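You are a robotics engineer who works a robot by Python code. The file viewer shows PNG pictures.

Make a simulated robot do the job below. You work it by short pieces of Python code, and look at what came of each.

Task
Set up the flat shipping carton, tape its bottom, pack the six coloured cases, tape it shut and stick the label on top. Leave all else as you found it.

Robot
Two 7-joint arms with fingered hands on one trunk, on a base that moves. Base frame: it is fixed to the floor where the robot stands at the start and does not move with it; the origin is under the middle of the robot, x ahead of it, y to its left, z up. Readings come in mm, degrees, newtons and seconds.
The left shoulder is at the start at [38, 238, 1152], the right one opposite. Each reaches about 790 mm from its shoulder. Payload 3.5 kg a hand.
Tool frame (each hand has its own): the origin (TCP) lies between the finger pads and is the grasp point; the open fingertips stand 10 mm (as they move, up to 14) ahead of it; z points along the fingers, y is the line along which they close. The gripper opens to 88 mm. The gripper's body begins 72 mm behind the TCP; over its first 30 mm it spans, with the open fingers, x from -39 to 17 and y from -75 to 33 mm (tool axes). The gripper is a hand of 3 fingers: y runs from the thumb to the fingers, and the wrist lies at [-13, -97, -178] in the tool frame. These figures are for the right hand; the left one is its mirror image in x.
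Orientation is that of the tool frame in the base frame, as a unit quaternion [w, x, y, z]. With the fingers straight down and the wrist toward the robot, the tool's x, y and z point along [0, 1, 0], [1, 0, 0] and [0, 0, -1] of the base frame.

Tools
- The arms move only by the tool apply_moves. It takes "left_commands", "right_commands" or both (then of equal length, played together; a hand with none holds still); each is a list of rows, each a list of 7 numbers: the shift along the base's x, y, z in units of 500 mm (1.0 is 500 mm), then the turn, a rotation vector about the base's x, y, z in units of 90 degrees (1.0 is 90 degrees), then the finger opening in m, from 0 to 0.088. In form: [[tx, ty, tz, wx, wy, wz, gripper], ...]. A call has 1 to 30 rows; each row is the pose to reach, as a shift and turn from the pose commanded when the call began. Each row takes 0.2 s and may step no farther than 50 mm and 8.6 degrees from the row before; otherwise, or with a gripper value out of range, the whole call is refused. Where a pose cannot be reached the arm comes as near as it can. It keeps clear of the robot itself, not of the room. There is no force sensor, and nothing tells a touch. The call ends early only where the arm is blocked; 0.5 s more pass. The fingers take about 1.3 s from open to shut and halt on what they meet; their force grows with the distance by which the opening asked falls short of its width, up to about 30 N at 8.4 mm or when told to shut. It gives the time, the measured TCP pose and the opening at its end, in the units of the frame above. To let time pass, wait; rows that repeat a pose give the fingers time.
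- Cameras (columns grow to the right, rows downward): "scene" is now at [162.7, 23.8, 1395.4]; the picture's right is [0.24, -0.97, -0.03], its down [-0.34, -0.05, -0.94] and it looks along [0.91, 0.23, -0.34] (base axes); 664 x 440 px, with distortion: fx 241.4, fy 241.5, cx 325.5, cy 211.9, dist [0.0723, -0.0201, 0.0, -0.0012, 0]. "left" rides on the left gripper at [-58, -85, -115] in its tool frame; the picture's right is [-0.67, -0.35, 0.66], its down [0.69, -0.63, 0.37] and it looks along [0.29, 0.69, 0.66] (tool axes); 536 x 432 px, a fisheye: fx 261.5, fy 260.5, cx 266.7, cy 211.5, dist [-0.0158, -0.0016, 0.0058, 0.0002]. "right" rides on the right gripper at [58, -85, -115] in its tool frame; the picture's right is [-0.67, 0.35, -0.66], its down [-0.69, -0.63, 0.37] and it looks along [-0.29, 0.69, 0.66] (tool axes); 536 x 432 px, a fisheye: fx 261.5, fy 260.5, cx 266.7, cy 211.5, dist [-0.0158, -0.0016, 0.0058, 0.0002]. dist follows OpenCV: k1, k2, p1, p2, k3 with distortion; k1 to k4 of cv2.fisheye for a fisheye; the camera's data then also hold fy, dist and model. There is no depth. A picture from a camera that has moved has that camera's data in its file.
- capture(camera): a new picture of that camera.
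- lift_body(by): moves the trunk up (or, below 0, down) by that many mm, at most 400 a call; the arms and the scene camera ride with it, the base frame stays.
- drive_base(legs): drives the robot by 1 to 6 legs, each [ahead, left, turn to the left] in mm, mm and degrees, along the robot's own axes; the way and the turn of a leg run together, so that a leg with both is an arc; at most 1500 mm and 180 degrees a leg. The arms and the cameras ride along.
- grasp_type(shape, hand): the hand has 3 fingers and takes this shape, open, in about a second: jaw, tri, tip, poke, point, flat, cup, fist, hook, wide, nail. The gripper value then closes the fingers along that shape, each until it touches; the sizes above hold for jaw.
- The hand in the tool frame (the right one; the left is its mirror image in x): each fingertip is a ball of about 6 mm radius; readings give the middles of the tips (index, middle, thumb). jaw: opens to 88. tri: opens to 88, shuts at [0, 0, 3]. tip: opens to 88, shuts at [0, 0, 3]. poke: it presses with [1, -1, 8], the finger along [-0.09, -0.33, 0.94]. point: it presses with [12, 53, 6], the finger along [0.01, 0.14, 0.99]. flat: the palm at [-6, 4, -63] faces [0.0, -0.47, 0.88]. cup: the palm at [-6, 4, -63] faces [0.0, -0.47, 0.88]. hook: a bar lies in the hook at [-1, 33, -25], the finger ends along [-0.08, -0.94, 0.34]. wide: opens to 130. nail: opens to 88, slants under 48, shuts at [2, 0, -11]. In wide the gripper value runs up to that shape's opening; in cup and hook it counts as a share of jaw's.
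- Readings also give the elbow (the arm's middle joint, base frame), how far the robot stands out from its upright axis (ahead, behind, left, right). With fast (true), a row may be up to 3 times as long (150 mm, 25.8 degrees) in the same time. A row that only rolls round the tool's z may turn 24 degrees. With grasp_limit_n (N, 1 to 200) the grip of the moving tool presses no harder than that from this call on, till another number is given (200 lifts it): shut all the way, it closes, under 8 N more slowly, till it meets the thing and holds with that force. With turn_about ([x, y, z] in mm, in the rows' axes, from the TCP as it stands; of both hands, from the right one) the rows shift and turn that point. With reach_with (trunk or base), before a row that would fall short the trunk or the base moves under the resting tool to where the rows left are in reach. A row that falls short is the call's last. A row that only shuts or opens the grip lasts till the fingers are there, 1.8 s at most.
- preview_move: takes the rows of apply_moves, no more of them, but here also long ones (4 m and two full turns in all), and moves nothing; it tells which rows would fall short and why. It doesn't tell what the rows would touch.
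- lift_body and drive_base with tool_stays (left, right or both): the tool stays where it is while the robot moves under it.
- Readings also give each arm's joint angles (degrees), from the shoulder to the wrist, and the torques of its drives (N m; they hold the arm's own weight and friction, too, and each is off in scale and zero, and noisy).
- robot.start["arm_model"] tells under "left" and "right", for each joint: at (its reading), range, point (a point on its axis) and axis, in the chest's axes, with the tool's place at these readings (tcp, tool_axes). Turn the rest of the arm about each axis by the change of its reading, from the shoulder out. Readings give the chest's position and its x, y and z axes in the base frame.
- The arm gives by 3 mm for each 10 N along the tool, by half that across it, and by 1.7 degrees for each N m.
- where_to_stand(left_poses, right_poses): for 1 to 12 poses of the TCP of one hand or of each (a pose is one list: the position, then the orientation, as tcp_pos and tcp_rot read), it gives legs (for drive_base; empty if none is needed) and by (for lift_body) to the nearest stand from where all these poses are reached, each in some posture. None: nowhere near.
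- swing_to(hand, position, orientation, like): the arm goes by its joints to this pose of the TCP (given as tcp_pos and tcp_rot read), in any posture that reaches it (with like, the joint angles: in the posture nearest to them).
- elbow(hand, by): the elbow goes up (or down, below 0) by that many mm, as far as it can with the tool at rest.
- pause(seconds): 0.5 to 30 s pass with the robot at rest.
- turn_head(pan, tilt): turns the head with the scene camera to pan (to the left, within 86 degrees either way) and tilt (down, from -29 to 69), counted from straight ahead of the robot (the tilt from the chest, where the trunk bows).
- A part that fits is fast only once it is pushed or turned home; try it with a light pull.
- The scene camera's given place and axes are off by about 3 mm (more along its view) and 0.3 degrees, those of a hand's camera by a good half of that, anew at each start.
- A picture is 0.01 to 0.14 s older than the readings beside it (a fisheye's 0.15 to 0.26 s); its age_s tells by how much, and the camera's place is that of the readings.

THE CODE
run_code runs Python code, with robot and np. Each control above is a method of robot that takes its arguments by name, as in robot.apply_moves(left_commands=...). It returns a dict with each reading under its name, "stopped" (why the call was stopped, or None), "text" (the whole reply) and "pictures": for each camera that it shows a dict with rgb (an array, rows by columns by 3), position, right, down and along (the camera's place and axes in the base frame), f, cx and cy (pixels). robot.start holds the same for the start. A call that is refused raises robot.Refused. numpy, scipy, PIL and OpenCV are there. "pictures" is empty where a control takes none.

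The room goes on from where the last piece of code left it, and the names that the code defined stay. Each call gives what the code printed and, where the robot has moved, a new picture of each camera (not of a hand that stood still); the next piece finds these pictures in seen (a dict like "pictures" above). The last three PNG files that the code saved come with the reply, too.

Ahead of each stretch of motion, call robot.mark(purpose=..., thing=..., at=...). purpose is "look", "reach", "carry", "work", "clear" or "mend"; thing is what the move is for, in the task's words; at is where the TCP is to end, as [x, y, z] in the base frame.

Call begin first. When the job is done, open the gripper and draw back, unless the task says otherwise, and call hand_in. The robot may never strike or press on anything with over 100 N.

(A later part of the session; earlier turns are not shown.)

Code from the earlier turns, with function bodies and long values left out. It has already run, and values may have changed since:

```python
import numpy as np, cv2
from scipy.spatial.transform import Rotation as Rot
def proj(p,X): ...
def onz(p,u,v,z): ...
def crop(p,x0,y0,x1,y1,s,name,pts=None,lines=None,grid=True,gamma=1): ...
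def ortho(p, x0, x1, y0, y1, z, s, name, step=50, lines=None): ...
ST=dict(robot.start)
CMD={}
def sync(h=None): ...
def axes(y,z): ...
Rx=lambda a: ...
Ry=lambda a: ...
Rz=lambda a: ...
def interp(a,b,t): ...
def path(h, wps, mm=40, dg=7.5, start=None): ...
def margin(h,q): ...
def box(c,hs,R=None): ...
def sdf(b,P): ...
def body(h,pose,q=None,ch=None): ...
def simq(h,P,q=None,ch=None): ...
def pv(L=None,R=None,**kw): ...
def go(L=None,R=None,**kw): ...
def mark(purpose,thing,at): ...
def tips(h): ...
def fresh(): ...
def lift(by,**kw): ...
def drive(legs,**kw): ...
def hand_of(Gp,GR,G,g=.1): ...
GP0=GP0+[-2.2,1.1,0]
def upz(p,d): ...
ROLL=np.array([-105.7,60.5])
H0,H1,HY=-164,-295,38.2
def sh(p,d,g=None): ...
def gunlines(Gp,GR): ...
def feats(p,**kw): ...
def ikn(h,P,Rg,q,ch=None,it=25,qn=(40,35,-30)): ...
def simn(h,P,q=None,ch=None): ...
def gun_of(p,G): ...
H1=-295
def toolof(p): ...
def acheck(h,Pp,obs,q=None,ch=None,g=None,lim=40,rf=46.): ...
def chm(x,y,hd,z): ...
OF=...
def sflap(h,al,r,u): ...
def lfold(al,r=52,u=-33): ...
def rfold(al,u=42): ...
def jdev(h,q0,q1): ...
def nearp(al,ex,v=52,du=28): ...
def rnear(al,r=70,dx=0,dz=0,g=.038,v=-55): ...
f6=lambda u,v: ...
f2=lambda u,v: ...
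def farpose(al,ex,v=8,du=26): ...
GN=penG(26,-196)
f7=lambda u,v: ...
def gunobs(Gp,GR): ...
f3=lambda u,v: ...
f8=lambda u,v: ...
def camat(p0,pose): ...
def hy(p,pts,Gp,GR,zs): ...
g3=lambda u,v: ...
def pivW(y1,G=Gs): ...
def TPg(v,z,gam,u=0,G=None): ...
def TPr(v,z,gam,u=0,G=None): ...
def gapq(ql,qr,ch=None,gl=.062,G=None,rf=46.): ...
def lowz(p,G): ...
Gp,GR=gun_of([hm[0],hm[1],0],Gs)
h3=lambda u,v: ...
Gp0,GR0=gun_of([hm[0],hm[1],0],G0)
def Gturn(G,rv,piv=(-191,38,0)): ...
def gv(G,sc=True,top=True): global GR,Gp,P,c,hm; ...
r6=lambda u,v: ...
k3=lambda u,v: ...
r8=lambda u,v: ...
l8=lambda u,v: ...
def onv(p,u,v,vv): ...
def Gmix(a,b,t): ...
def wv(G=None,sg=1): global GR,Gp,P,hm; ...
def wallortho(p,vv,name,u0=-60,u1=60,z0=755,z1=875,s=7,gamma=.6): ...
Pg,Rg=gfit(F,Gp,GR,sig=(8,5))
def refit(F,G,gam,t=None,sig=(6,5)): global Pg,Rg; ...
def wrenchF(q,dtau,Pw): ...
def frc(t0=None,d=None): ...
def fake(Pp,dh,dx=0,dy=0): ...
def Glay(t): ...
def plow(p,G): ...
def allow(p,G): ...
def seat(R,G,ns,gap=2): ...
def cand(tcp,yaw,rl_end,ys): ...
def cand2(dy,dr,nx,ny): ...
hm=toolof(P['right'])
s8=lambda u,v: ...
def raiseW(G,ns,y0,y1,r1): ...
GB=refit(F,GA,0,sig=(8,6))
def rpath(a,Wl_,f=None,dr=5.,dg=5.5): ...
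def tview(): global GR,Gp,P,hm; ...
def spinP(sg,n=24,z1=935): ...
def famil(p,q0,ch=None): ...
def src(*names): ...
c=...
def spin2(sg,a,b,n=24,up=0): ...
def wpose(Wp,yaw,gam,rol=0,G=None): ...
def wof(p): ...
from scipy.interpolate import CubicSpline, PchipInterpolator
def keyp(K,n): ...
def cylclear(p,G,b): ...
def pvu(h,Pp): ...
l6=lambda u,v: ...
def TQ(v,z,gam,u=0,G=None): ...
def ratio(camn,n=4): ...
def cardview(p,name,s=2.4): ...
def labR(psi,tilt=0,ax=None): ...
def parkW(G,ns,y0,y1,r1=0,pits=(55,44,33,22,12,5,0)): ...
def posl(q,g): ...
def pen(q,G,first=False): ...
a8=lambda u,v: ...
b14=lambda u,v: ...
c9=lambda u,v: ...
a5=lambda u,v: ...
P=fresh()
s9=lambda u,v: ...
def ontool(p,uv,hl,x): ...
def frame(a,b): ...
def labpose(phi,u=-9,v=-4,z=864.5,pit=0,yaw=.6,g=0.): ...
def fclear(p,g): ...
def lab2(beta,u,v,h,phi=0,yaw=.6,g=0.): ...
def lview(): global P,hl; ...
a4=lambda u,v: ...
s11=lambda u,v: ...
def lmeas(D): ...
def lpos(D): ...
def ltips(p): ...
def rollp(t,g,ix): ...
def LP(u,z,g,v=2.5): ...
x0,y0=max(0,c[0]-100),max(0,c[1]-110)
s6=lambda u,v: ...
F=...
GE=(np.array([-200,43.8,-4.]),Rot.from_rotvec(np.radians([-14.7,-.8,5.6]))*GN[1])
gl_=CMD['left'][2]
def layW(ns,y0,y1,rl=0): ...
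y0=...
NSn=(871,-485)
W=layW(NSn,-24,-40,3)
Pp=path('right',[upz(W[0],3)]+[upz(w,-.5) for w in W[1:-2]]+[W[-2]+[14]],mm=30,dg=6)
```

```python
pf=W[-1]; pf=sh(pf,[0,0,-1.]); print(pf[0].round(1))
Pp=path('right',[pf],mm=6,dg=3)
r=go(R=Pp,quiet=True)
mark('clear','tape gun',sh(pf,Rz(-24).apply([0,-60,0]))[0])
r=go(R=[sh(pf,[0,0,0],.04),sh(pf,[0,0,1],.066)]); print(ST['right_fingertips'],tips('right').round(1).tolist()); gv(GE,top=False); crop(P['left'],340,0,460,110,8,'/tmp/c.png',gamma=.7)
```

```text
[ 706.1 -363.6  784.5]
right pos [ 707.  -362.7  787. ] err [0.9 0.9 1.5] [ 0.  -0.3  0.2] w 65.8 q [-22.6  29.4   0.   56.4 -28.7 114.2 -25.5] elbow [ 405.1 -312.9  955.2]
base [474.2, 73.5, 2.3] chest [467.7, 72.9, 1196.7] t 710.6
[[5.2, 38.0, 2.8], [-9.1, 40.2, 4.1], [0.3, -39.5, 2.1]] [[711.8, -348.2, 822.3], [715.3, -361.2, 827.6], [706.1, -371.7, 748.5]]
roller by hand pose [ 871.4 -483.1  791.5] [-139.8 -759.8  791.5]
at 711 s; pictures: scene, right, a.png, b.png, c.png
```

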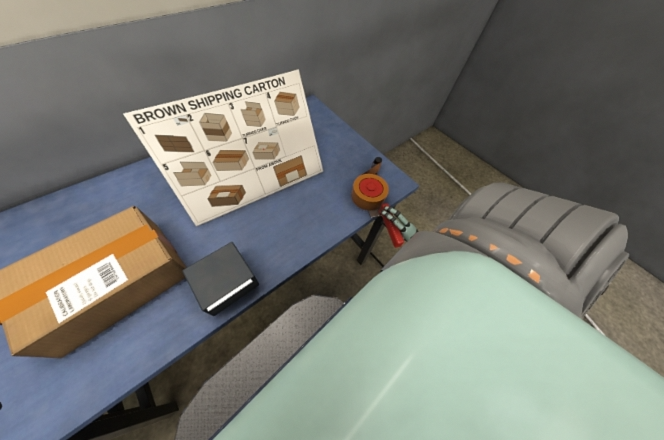

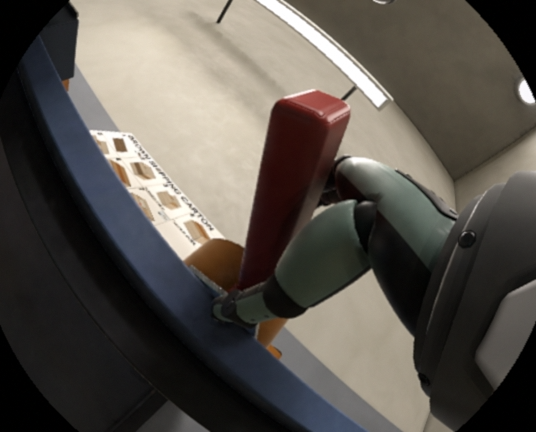

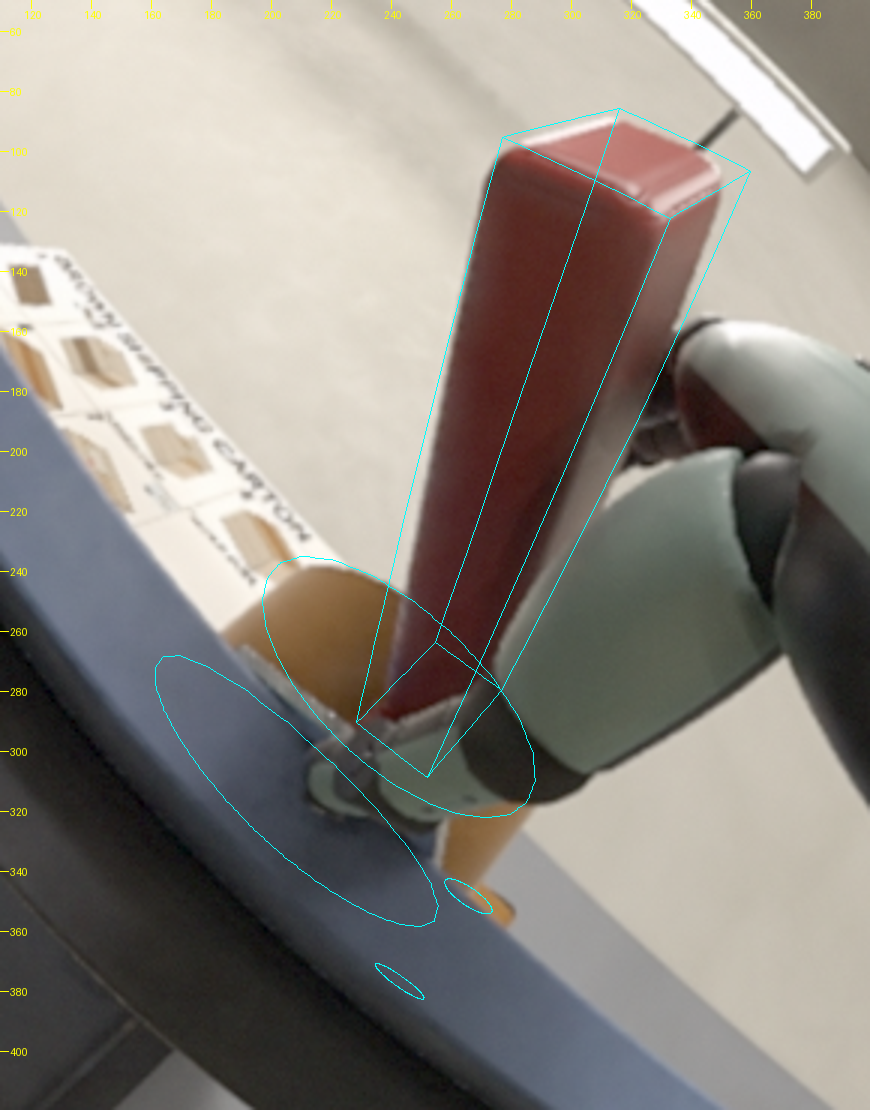

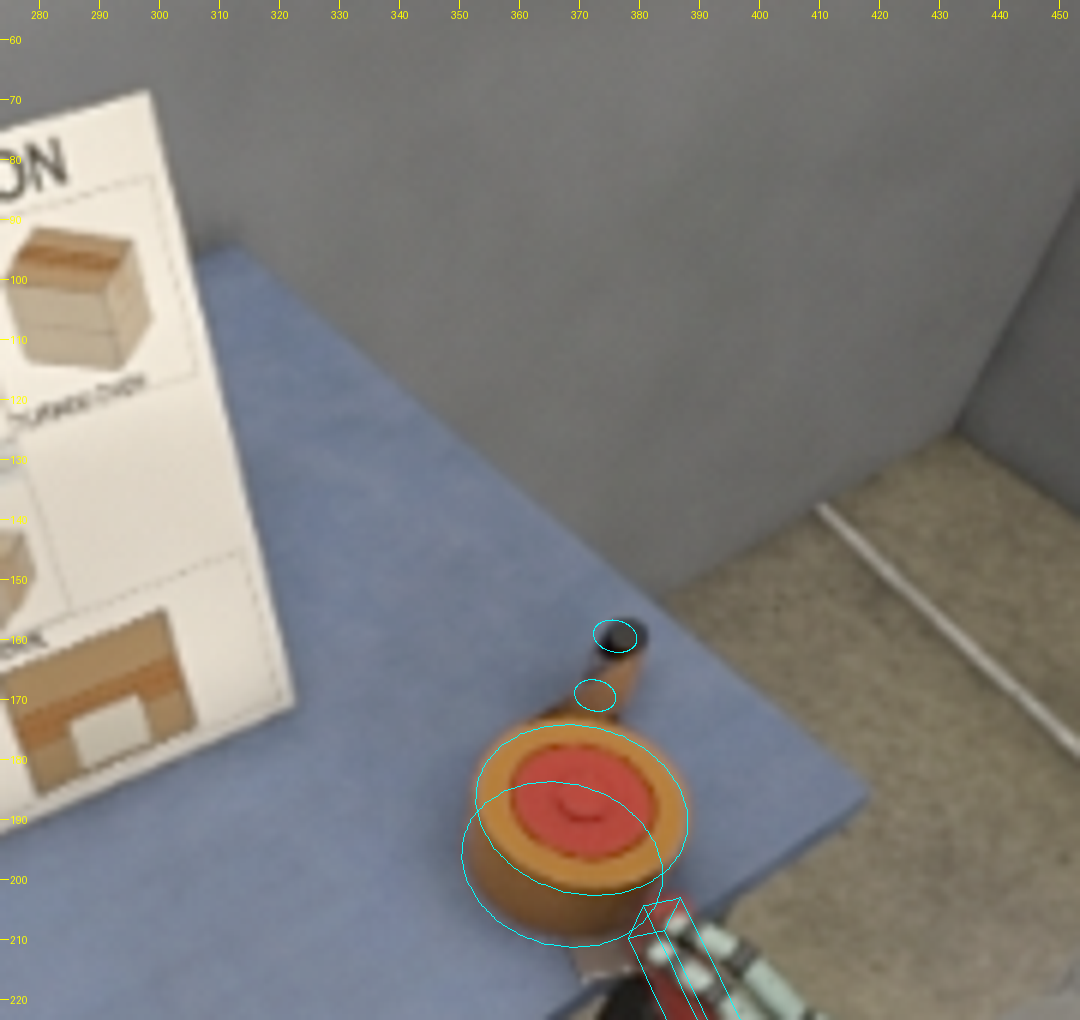

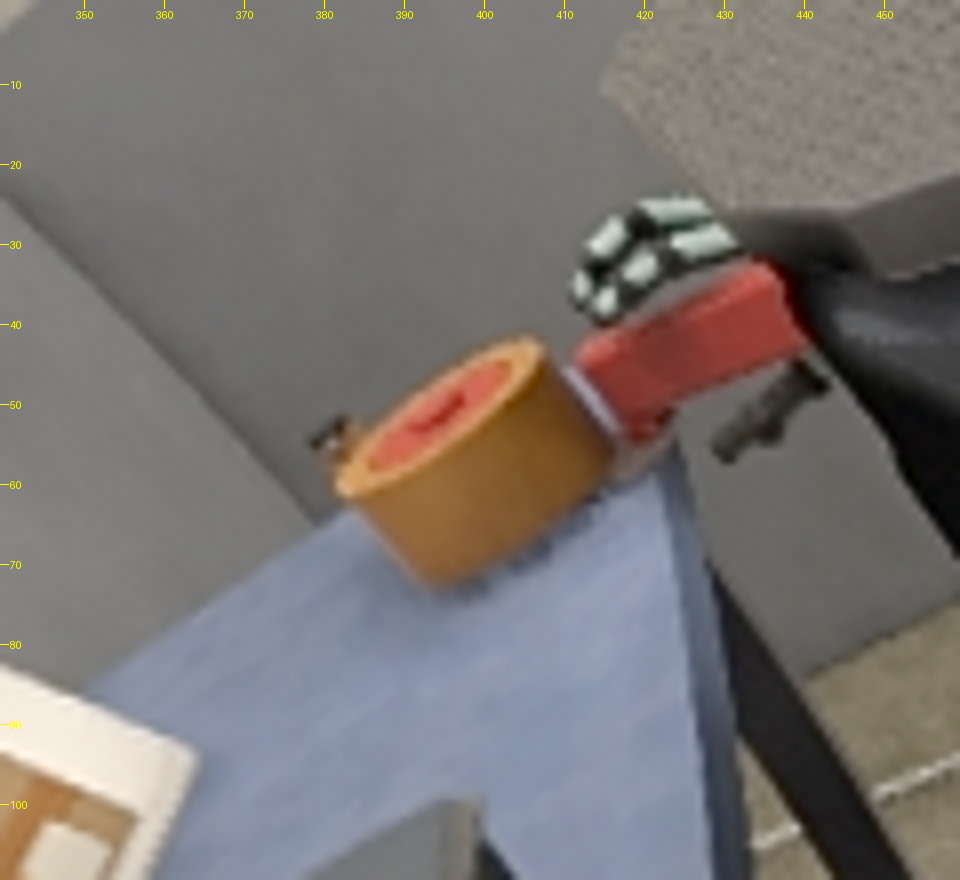

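```python
x0,y0=max(0,c[0]-100),max(0,c[1]-110); s6=lambda u,v:(x0+u/6-.5,y0+v/6-.5)
F=feats(P['right'],handle=[k3(484,185),k3(452,350),k3(418,540),k3(392,680),k3(719,195),k3(680,320),k3(620,470),k3(615,117),k3(690,148)],roll=[k3(320,566),k3(270,597),k3(230,630),k3(380,572)])
F+=feats(P['scene'],at_roller=[s6(626,636)],at_roll=[s6(582,803)])
_=refit(F,GE,0,sig=(5,3)); yw=Rg.as_euler('ZYX',degrees=True)[0]; GPa=np.array([Pg[0],Pg[1],790.]); GRa=Rz(yw); print(GPa,yw,HY,H0,H1)
def Gtop(xg,tilt): t=np.radians(tilt); return (np.array([xg,HY,0.]),axes([0,1,0],[np.sin(t),0,-np.cos(t)]))
HOME=np.array([1216,-506,790.])
def slide(G,n=13,home=HOME,yh=8.5):
    K=np.array([[GPa[0],GPa[1],yw],[GPa[0]+25,GPa[1]-3,-11],[GPa[0]+100,-494,-2],[1080,-500,4],[home[0],home[1],yh]]); f=PchipInterpolator([0,.22,.45,.7,1],K)
    return [hand_of([k[0],k[1],790.],Rz(k[2]),G,0.) for k in f(np.linspace(0,1,n+1)[1:])]
def trans(G,g=.05):
    a=CMD['right']; pg=hand_of(GPa,GRa,G,g); ey=GRa.apply([0,1,0]); w1=sh(a,ey*-42+[0,0,4],.066)
    m=interp(w1,pg,.45); w2=[pg[0]+ey*-62+[0,0,62],m[1],.06]; m=interp(w1,pg,.9); w3=[pg[0]+ey*-8+[0,0,48],m[1],g]
    return path('right',[w1+[15],w2,w3,upz(pg,24)+[14]],mm=30,dg=7.5),pg
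for xg,tl in((-185,30),(-200,45),(-225,45),(-225,55),(-245,55)):
    G=Gtop(xg,tl); Pa,pg=trans(G); Pp=Pa+[pg]+slide(G); Q,E=simn('right',Pp); print(xg,tl,len(Pa),E.max().round(3),Q[len(Pa)].round(),Q[-1].round(),wof(Pp[-1]).round(),pv(R=Pp)[:120].split('\n')[0])
```

```text
roller [ 867.9 -489.9  789.9] euler zyx [-25.7   0.7   0.2]
[('rhandle', 1.8), ('rhandle', 1.0), ('rhandle', -0.5), ('rhandle', -1.8), ('rhandle', -0.7), ('rhandle', 0.7), ('rhandle', 1.3), ('rhandle', 0.3), ('rhandle', 0.1), ('rroll', 0.0), ('rroll', -1.6), ('rroll', -1.9), ('rroll', 2.4), ('s@roller', 1.0), ('s@roll', 3.1)]
[-201.1   44.5   -6.5] [-14.9  -2.2   7.4]
roller in carton [-143.4 -766.5  789.9] rot vs ideal (gun axes) [ 21.4 -87.6 -20.8]
tips in gun [[-203.7, 59.9, 28.6], [-194.9, 49.6, 34.1], [-197.4, 35.9, -44.9]]
[ 867.9 -489.9  790. ] -25.66711133192953 38.2 -164 -295
-185 30 15 0.267 [-45.  85. -12. 112.  26.  13. -21.] [ 53.  56. -67.  10. -57.  97. -10.] [ 965. -603.  951.] right hand would fall short: row 27, 28, 29 (row 27: the arm is stretched; short by 30.0 mm and 1.0 degrees; the last po
-200 45 15 0.202 [-51.  66.  -3. 113.  19.  14. -38.] [ 42.  62. -57.  24. -45.  87. -17.] [ 911. -611.  925.] right hand would fall short: row 27, 28, 29 (row 27: the arm is stretched; short by 12.0 mm and 0.0 degrees; the last po
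-225 45 15 0.176 [-55.  63.  -2. 115.  18.  14. -41.] [ 40.  62. -53.  21. -50.  92. -20.] [ 887. -615.  925.] right hand would fall short: row 28, 29 (row 28: the arm is stretched; short by 33.0 mm and 1.0 degrees; the last pose i
-225 55 15 0.185 [-54.  54.  -2. 113.  13.  21. -52.] [ 37.  60. -48.  18. -46.  94. -31.] [ 865. -618.  903.] right hand would fall short: row 28, 29 (row 28: the arm is stretched; short by 36.0 mm and 1.0 degrees; the last pose i
-245 55 15 0.158 [-57.  53.  -2. 114.  12.  22. -54.] [ 41.  55. -51.   4. -50. 105. -40.] [ 846. -621.  903.] right hand would fall short: row 28, 29 (row 28: the arm is stretched; short by 24.0 mm and 1.0 degrees; the last pose i
at 711 s; pictures: scene, b.png
```

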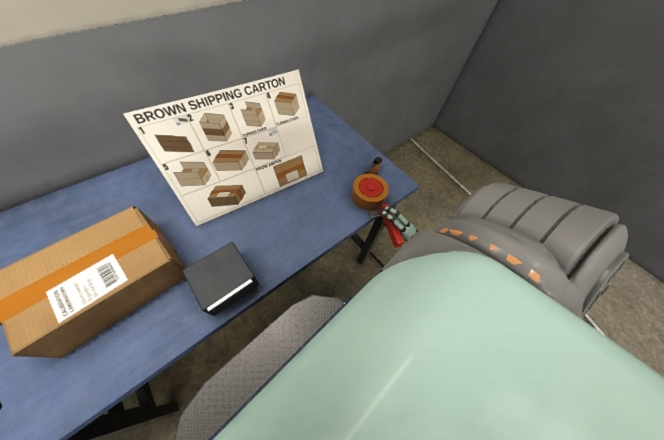

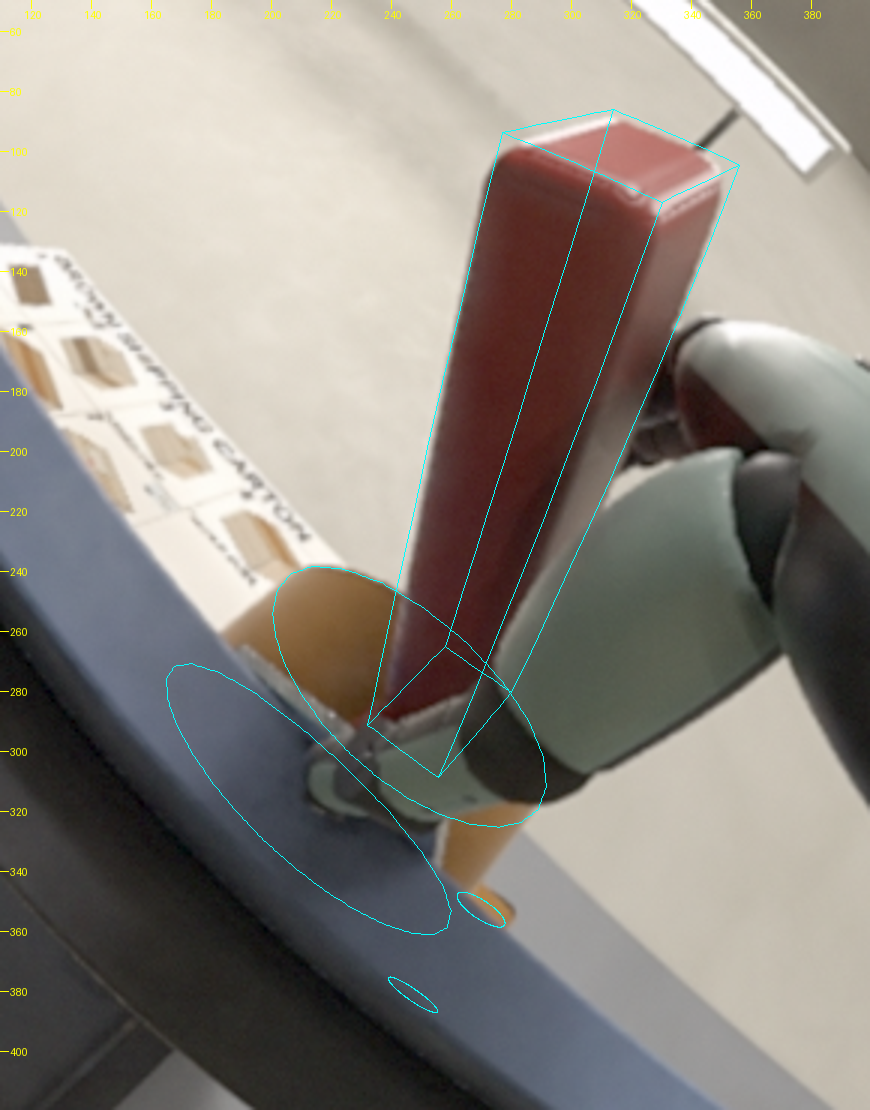

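```python
GT_=Gtop(-190,35); Pa,pg=trans(GT_)
Q,E=simq('right',Pa); print(Q[::3].round(),Q[-1].round(),E.max())
hb=box(GPa+GRa.apply([(H0+H1)/2,HY,0]),((H0-H1)/2,10,15),GRa); rb=box(GPa+GRa.apply([*ROLL,0]),(54,54,26),GRa); pb=box(GPa+GRa.apply([-150,50,-27]),(32,32,3),GRa)
for i,p in enumerate(Pa+[pg]):
    B,r_,tg=body('right',p); o=[]
    for b in(hb,rb,pb,OF['table']): d=sdf(b,B)-r_; o.append((int(d.min()),tg[d.argmin()]))
    print(i,o)
for d in((25,-125),(35,-140)):
    ch=chm(474.2+d[0],73.5+d[1],2.3,1197); q=Q[-1]
    for t in np.linspace(0,1,6): q,e=ikn('right',Pa[-1][0],Pa[-1][1],q,chm(474.2+d[0]*t,73.5+d[1]*t,2.3,1197))
    S=[pg]+slide(GT_); Q2=acheck('right',S,OF,q,ch,lim=80); print(q.round(),e,[cylclear(p,GT_,OF['card']) for p in S])
print(pv(R=Pa))
```

```text
[[-22.  30.   0.  54. -29. 116. -25.]
 [-27.  36.   2.  58. -27. 111. -22.]
 [-42.  47.   8.  80. -20.  82. -13.]
 [-53.  56.  11.  98. -17.  54.  -5.]
 [-59.  69.  11. 115. -15.  22.   7.]] [-54.  75.   4. 116. -14.  11.  11.] 0.0018282773790077658
0 [(11, 'index'), (29, 'mid'), (12, 'thumb'), (27, 'thumb')]
1 [(13, 'index'), (30, 'mid'), (15, 'thumb'), (33, 'thumb')]
2 [(17, 'index'), (30, 'mid'), (24, 'thumb'), (39, 'thumb')]
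3 [(27, 'index'), (33, 'mid'), (30, 'thumb'), (42, 'thumb')]
4 [(36, 'index'), (38, 'mid'), (40, 'thumb'), (48, 'thumb')]
5 [(45, 'index'), (44, 'mid'), (54, 'thumb'), (57, 'thumb')]
6 [(55, 'index'), (51, 'index'), (69, 'thumb'), (68, 'thumb')]
7 [(64, 'index'), (57, 'index'), (85, 'thumb'), (80, 'thumb')]
8 [(54, 'index'), (51, 'thumb'), (79, 'thumb'), (79, 'thumb')]
9 [(46, 'index'), (44, 'thumb'), (74, 'thumb'), (77, 'thumb')]
10 [(39, 'index'), (37, 'thumb'), (69, 'thumb'), (76, 'thumb')]
11 [(32, 'index'), (31, 'thumb'), (65, 'thumb'), (75, 'thumb')]
12 [(28, 'index'), (28, 'thumb'), (62, 'thumb'), (71, 'index')]
13 [(19, 'index'), (19, 'mid'), (51, 'index'), (57, 'index')]
14 [(15, 'index'), (14, 'mid'), (38, 'index'), (43, 'index')]
15 [(14, 'thumb'), (14, 'mid'), (15, 'index'), (20, 'index')]
right n 14 err 0.001 margin 13 qend [ 36.  63. -51.  48. -56.  70.   9.] elb [ 706. -527. 1080.] {'table': (18, 'index', 8)}
[-50.  68. -11. 136. -14. -16.  13.] 2.5514366459312548e-05 [122, 130, 131, 127, 116, 98, 80, 64, 53, 51, 52, 60, 75, 94]
right n 14 err 0.0 margin 11 qend [ 33.  66. -51.  56. -53.  64.  13.] elb [ 702. -553. 1085.] {'table': (18, 'index', 8)}
[-50.  66. -14. 138. -15. -19.  12.] 2.4627081492890537e-05 [122, 130, 131, 127, 116, 98, 80, 64, 53, 51, 52, 60, 75, 94]
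every row is in reach
right fingertips at the last pose, as now bent (base frame): [[729.0, -337.0, 809.0], [741.0, -341.0, 816.0], [699.0, -408.0, 812.0]]
at 711 s; pictures: scene
```

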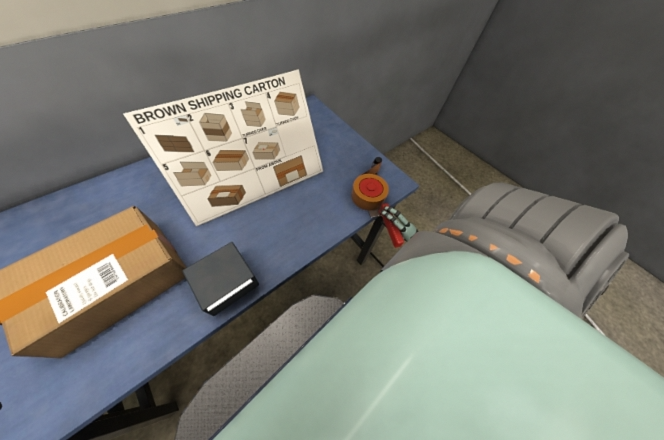

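```python
GT_=Gtop(-194,35); Pa,pg=trans(GT_)
mark('reach','tape gun',pg[0])
r=go(R=Pa[:-2]); hovp=CMD['right']
if not r['stopped']:
    gl_=CMD['left'][2]; r=drive([[22,-131,0]],tool_stays='right'); sync(); CMD['left'][2]=gl_; CMD['right'][2]=.05
    print((CMD['right'][0]-hovp[0]).round(1))
P=fresh(); gl=gunlines(GPa,GRa)
crop(P['right'],120,60,440,400,3,'/tmp/a.png',lines=gl,gamma=.7)
c=proj(P['scene'],[GPa])[0].astype(int); crop(P['scene'],c[0]-70,c[1]-40,c[0]+70,c[1]+110,7,'/tmp/b.png',lines=gl,gamma=.8)
```

```text
right pos [ 707.4 -378.7  838.5] err [ 1.3 -0.   0.5] [ 0.3 -0.2  0.1] w 49.8 q [-59.5  67.9  11.6 114.7 -15.6  23.4   6.9] elbow [ 364.1 -431.1 1175.3]
base [474.2, 73.5, 2.3] chest [467.7, 72.5, 1196.7] t 713.8
left pos [787.7 272.9 934.5] err [0. 0. 0.] [0. 0. 0.] w 81.1 q [ 23.5 112.8 -69.9 128.7  33.5  32.6  13.7] elbow [ 537.7  468.4 1288.2]
right pos [ 708.1 -379.4  837.5] err [ 2.  -0.7 -0.5] [ 0.2 -0.3  0.3] w 49.8 q [-58.   60.6  -2.1 135.7 -16.   -2.2   6.6] elbow [ 361.4 -541.9 1148.3]
base [496.2, -58.7, 2.6] chest [493.6, -58.3, 1196.7] t 717.1
took 3.3
[ 2.  -0.7 -0.5]
at 717 s; pictures: scene, right, left, a.png, b.png
```

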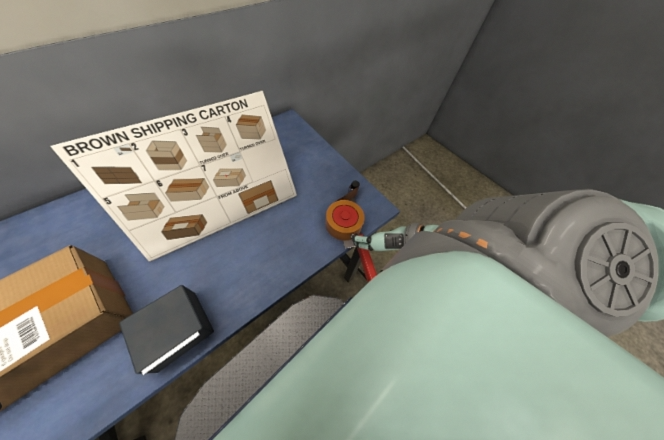

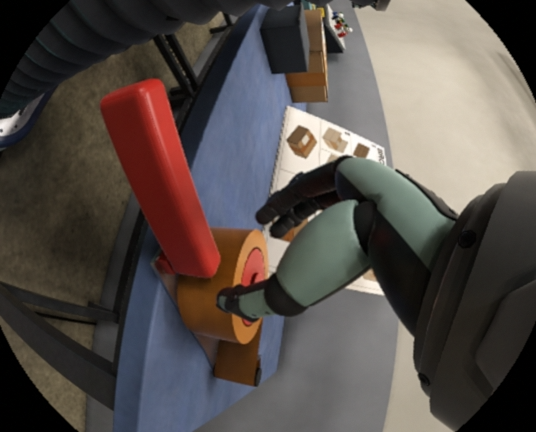

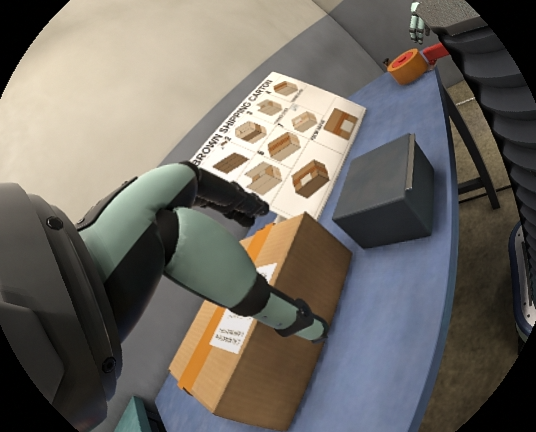

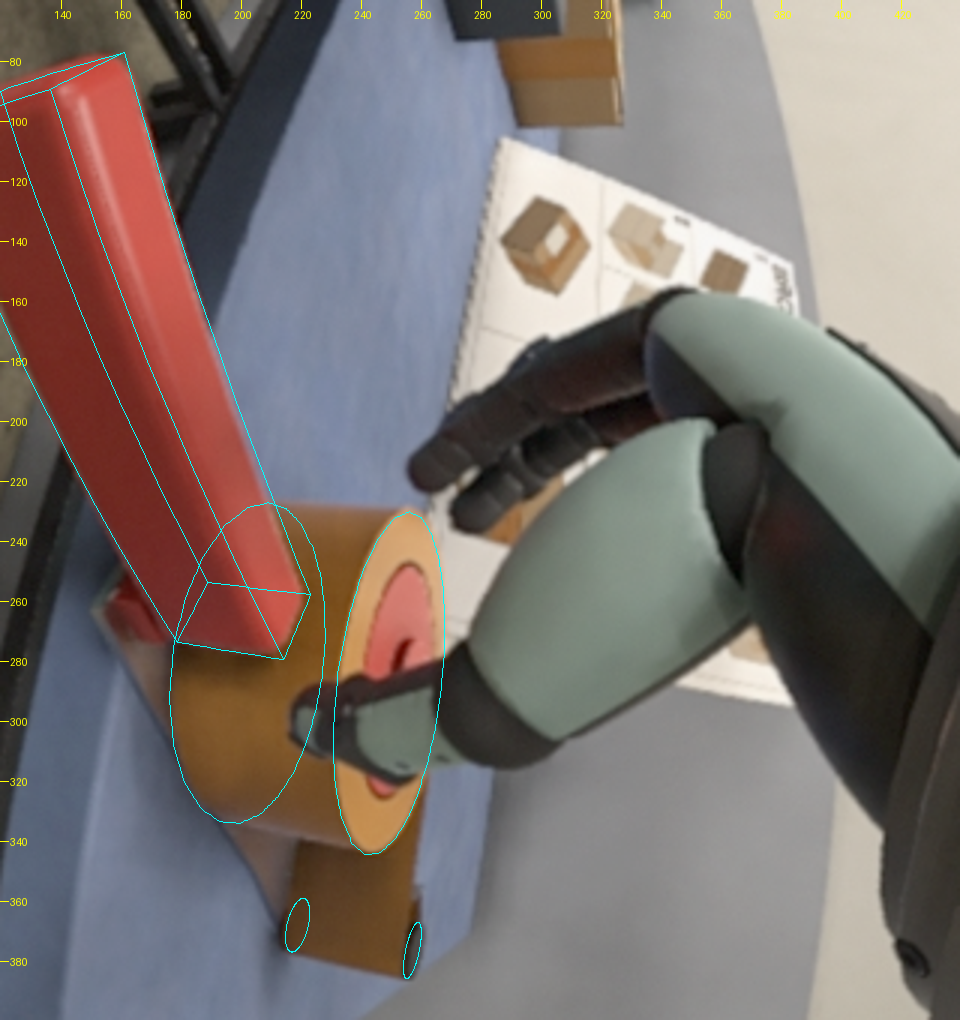

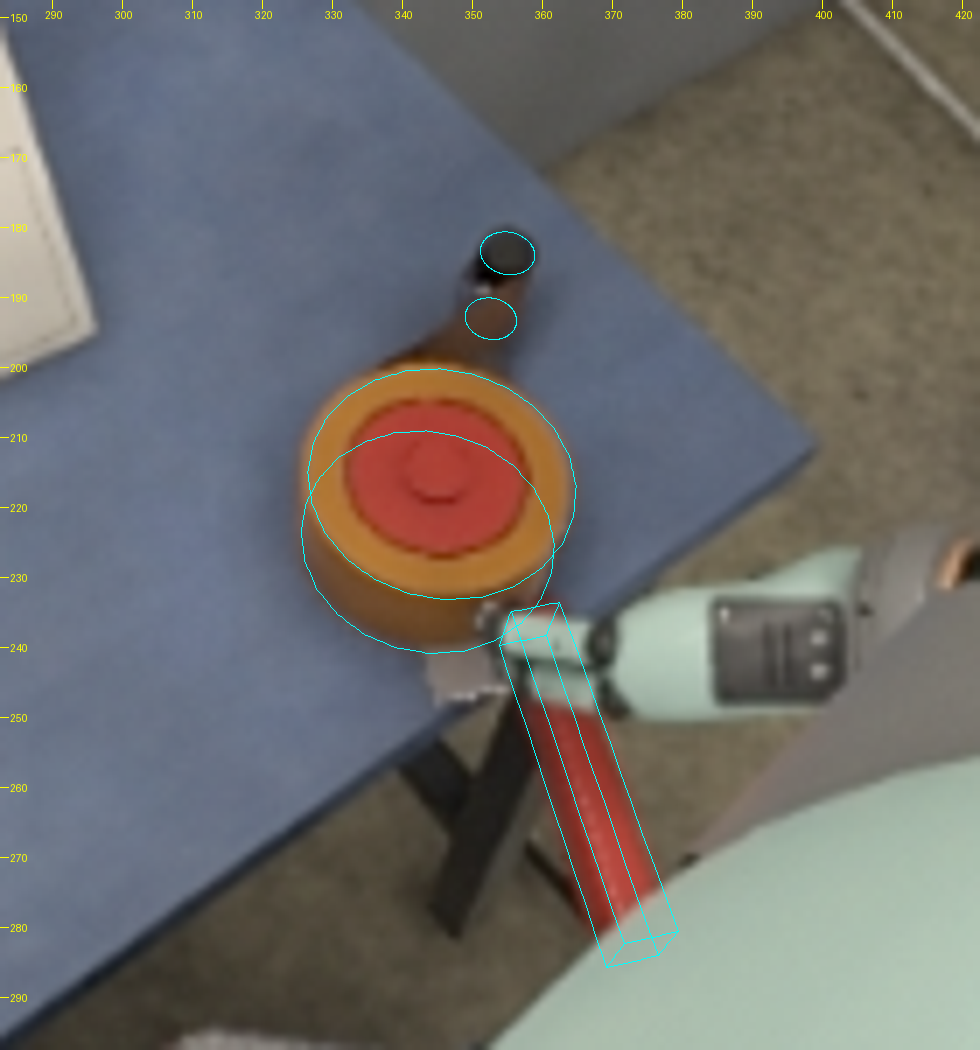

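```python
pg=sh(hand_of(GPa,GRa,GT_,.046),[-1,0,.5]); Pd=path('right',[upz(pg,20)+[15],pg+[10]],dg=5)
S=[sh(p,[-1,0,1.5]) for p in slide(GT_,n=15)]
print(pv(R=Pd+S))
r=go(R=Pd+[sh(pg,[0,0,0],0.)]); print(ST['right_fingertips'])
P=fresh(); crop(P['right'],120,60,440,400,3,'/tmp/a.png',lines=gl,gamma=.7); crop(P['scene'],c[0]-70,c[1]-40,c[0]+70,c[1]+110,7,'/tmp/b.png',lines=gl,gamma=.8)
print(pv(R=S))
```

```text
every row is in reach
right fingertips at the last pose, as now bent (base frame): [[1011.0, -466.0, 787.0], [1022.0, -464.0, 795.0], [1024.0, -528.0, 790.0]]
right pos [ 710.8 -371.2  791.6] err [2.2 0.2 1.1] [ 0.2 -0.  -0.2] w 15.7 q [-46.7  63.5 -15.4 132.5 -12.8 -15.3   7.2] elbow [ 398.5 -552.5 1116.8]
base [496.2, -58.5, 2.6] chest [494.1, -58.2, 1196.7] t 719.8
[[3.2, 10.9, 3.3], [-8.9, 12.1, 2.4], [-0.3, -17.1, 2.5]]
every row is in reach
right fingertips at the last pose, as now bent (base frame): [[1015.0, -486.0, 787.0], [1025.0, -483.0, 795.0], [1022.0, -513.0, 790.0]]
at 720 s; pictures: scene, right, a.png, b.png
```

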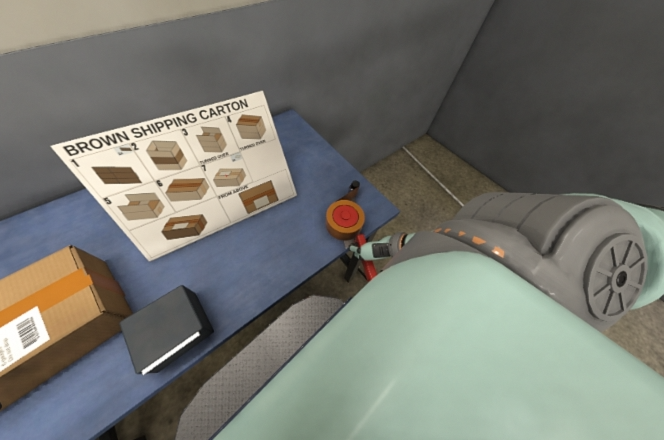

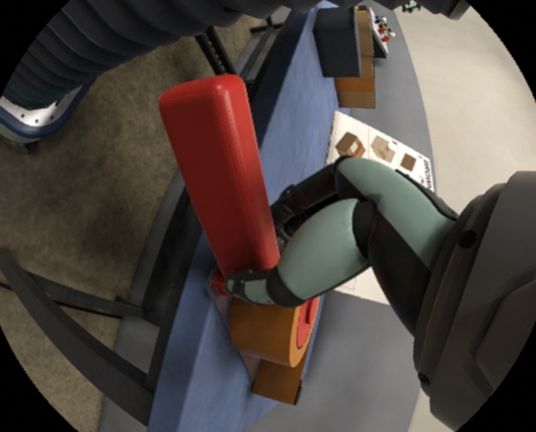

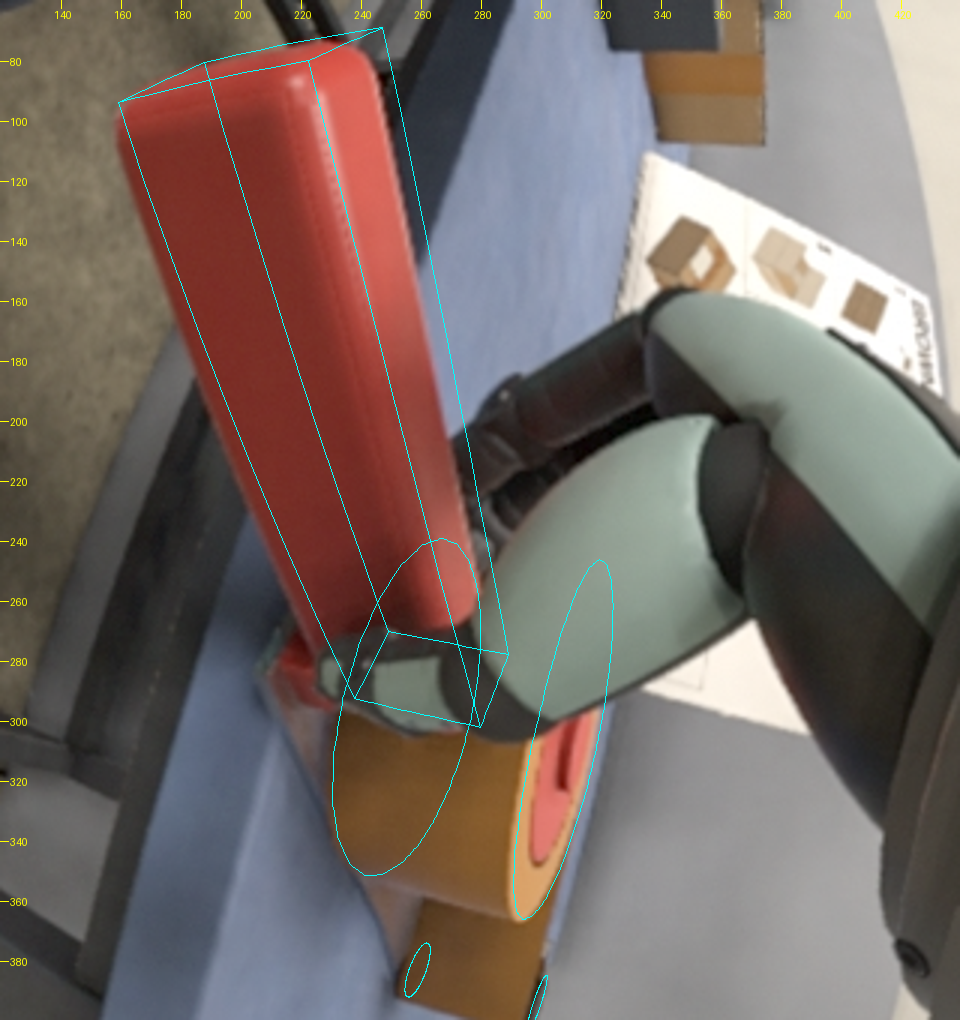

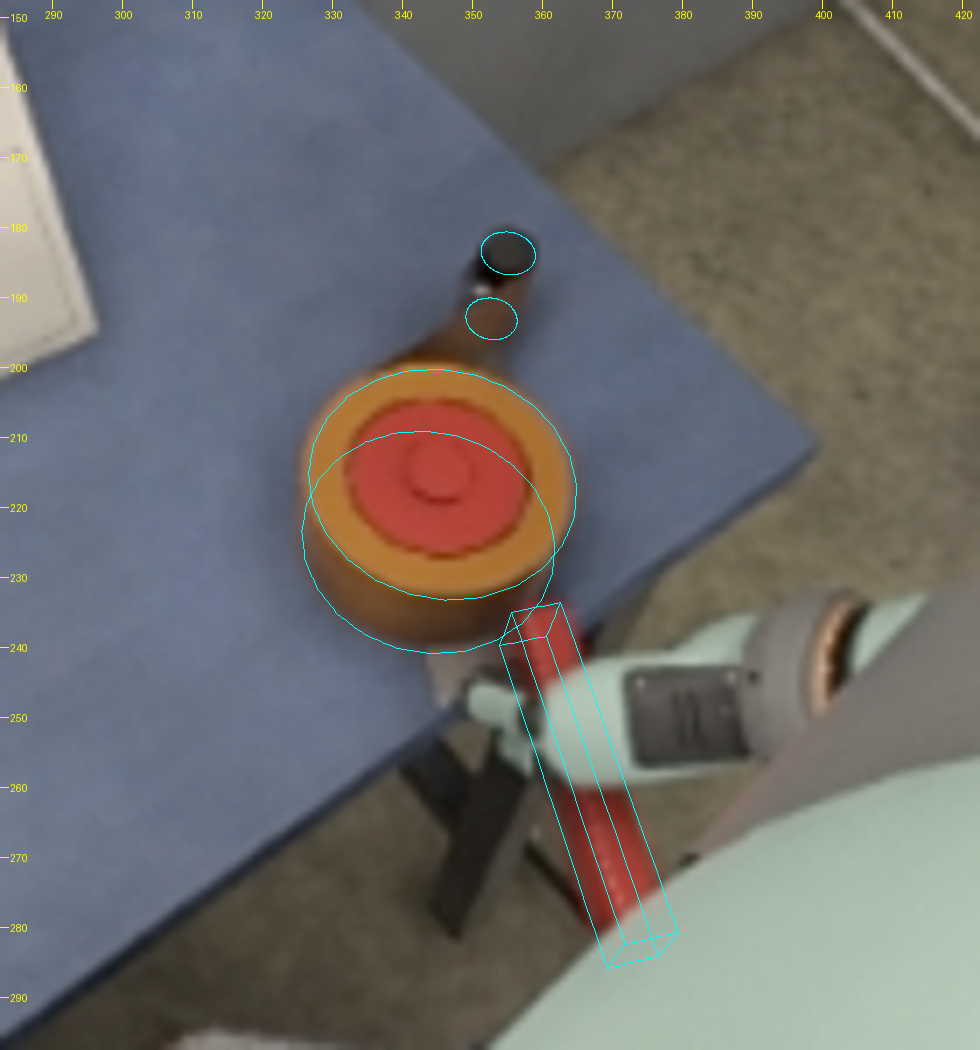

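```python
mark('carry','tape gun back to its place',S[-1][0])
def sview():
    global P,hm,Gp,GR,c
    P=fresh(); hm=toolof(P['right']); Gp,GR=gun_of([hm[0],hm[1],0],GT_); print(Gp.round(1),GR.as_euler('ZYX',degrees=True).round(1),ST['right_fingertips'])
    crop(P['right'],120,60,440,420,3,'/tmp/a.png',lines=gunlines(Gp,GR),gamma=.7)
    ortho(P['scene'],700,1340,-620,-280,814,1.7,'/tmp/b.png',step=50,lines=[l for l in gunlines(Gp,GR)[2:4]]+gunlines(np.array([1216,-503,790.]),Rz(8))[2:4])
r=go(R=S[:8]); sview()
```

```text
right pos [ 810.  -457.3  792.3] err [2.6 1.  0.8] [ 0.3  0.1 -0.2] w 11.4 q [-19.9  86.2 -26.3 105.8 -24.2  27.2   8.1] elbow [ 532.2 -597.6 1165.9]
base [496.2, -58.5, 2.6] chest [497.4, -57.6, 1196.5] t 722.7
[1000.4 -495.6  791.4] [0.2 0.3 0. ] [[5.1, 11.8, 4.1], [-8.9, 12.1, 2.4], [-0.3, -16.5, 2.2]]
at 723 s; pictures: scene, right, a.png, b.png
```

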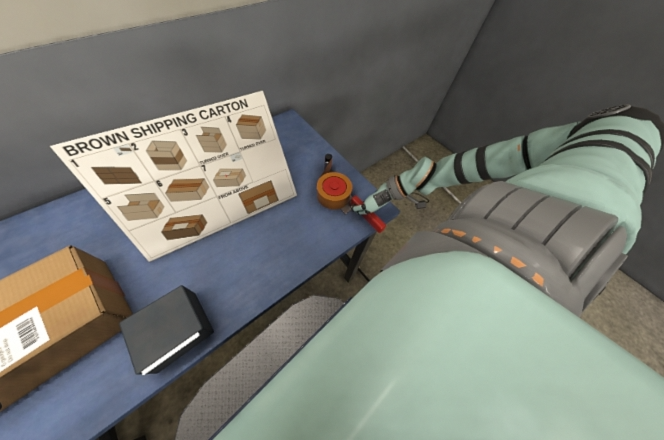

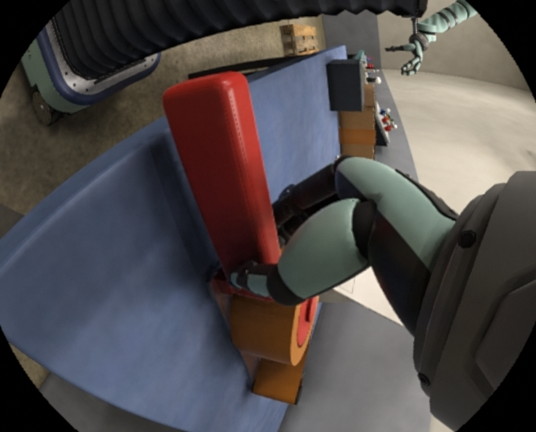

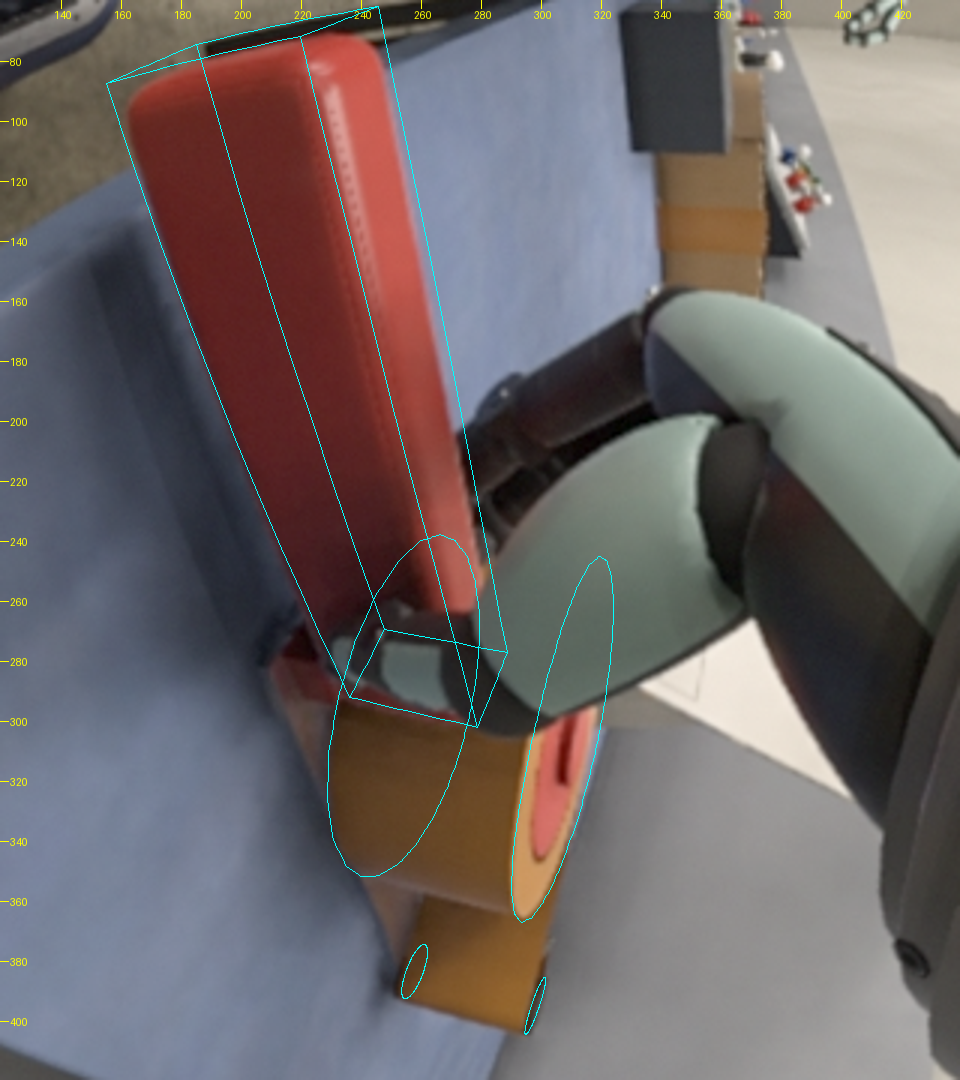

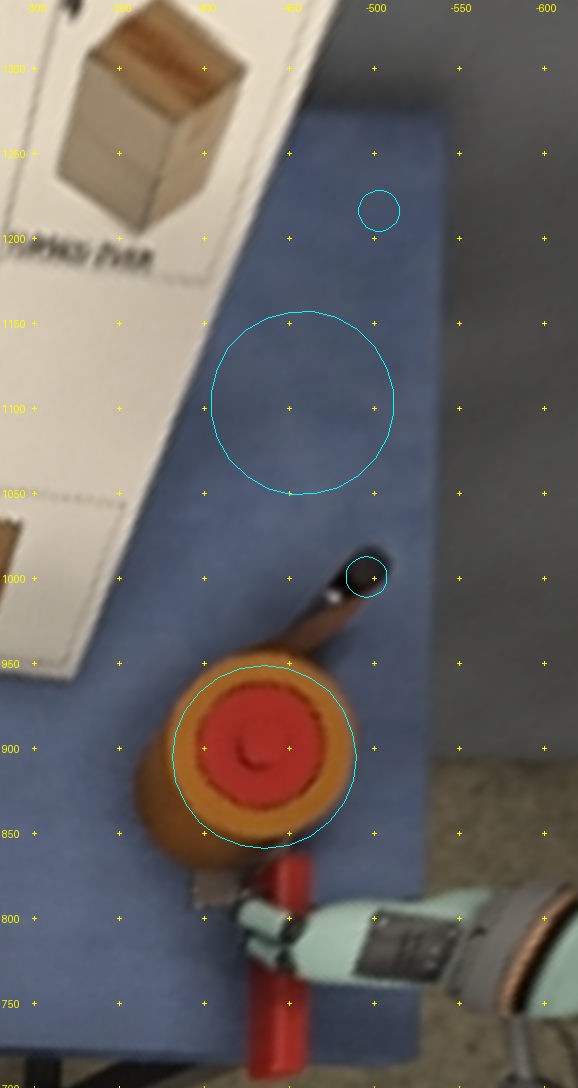

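```python
S2=[sh(p,np.array([-2,3,-1.])*(i+1)/7) for i,p in enumerate(S[8:])]
r=go(R=S2); sview()
```

```text
right pos [1017.3 -492.8  792.5] err [1.8 1.1 2. ] [-0.   0.1  0. ] w 11.4 q [ 35.2  65.9 -52.8  53.3 -52.9  66.1  11.3] elbow [ 698.4 -541.7 1089.5]
base [496.2, -58.5, 2.6] chest [497.7, -57.4, 1195.6] t 724.6
[1211.8 -503.   791.8] [ 8.9  0.2 -0.1] [[5.2, 10.6, 3.2], [-7.7, 12.5, 3.8], [-0.3, -16.5, 2.2]]
at 725 s; pictures: scene, right, a.png, b.png
```

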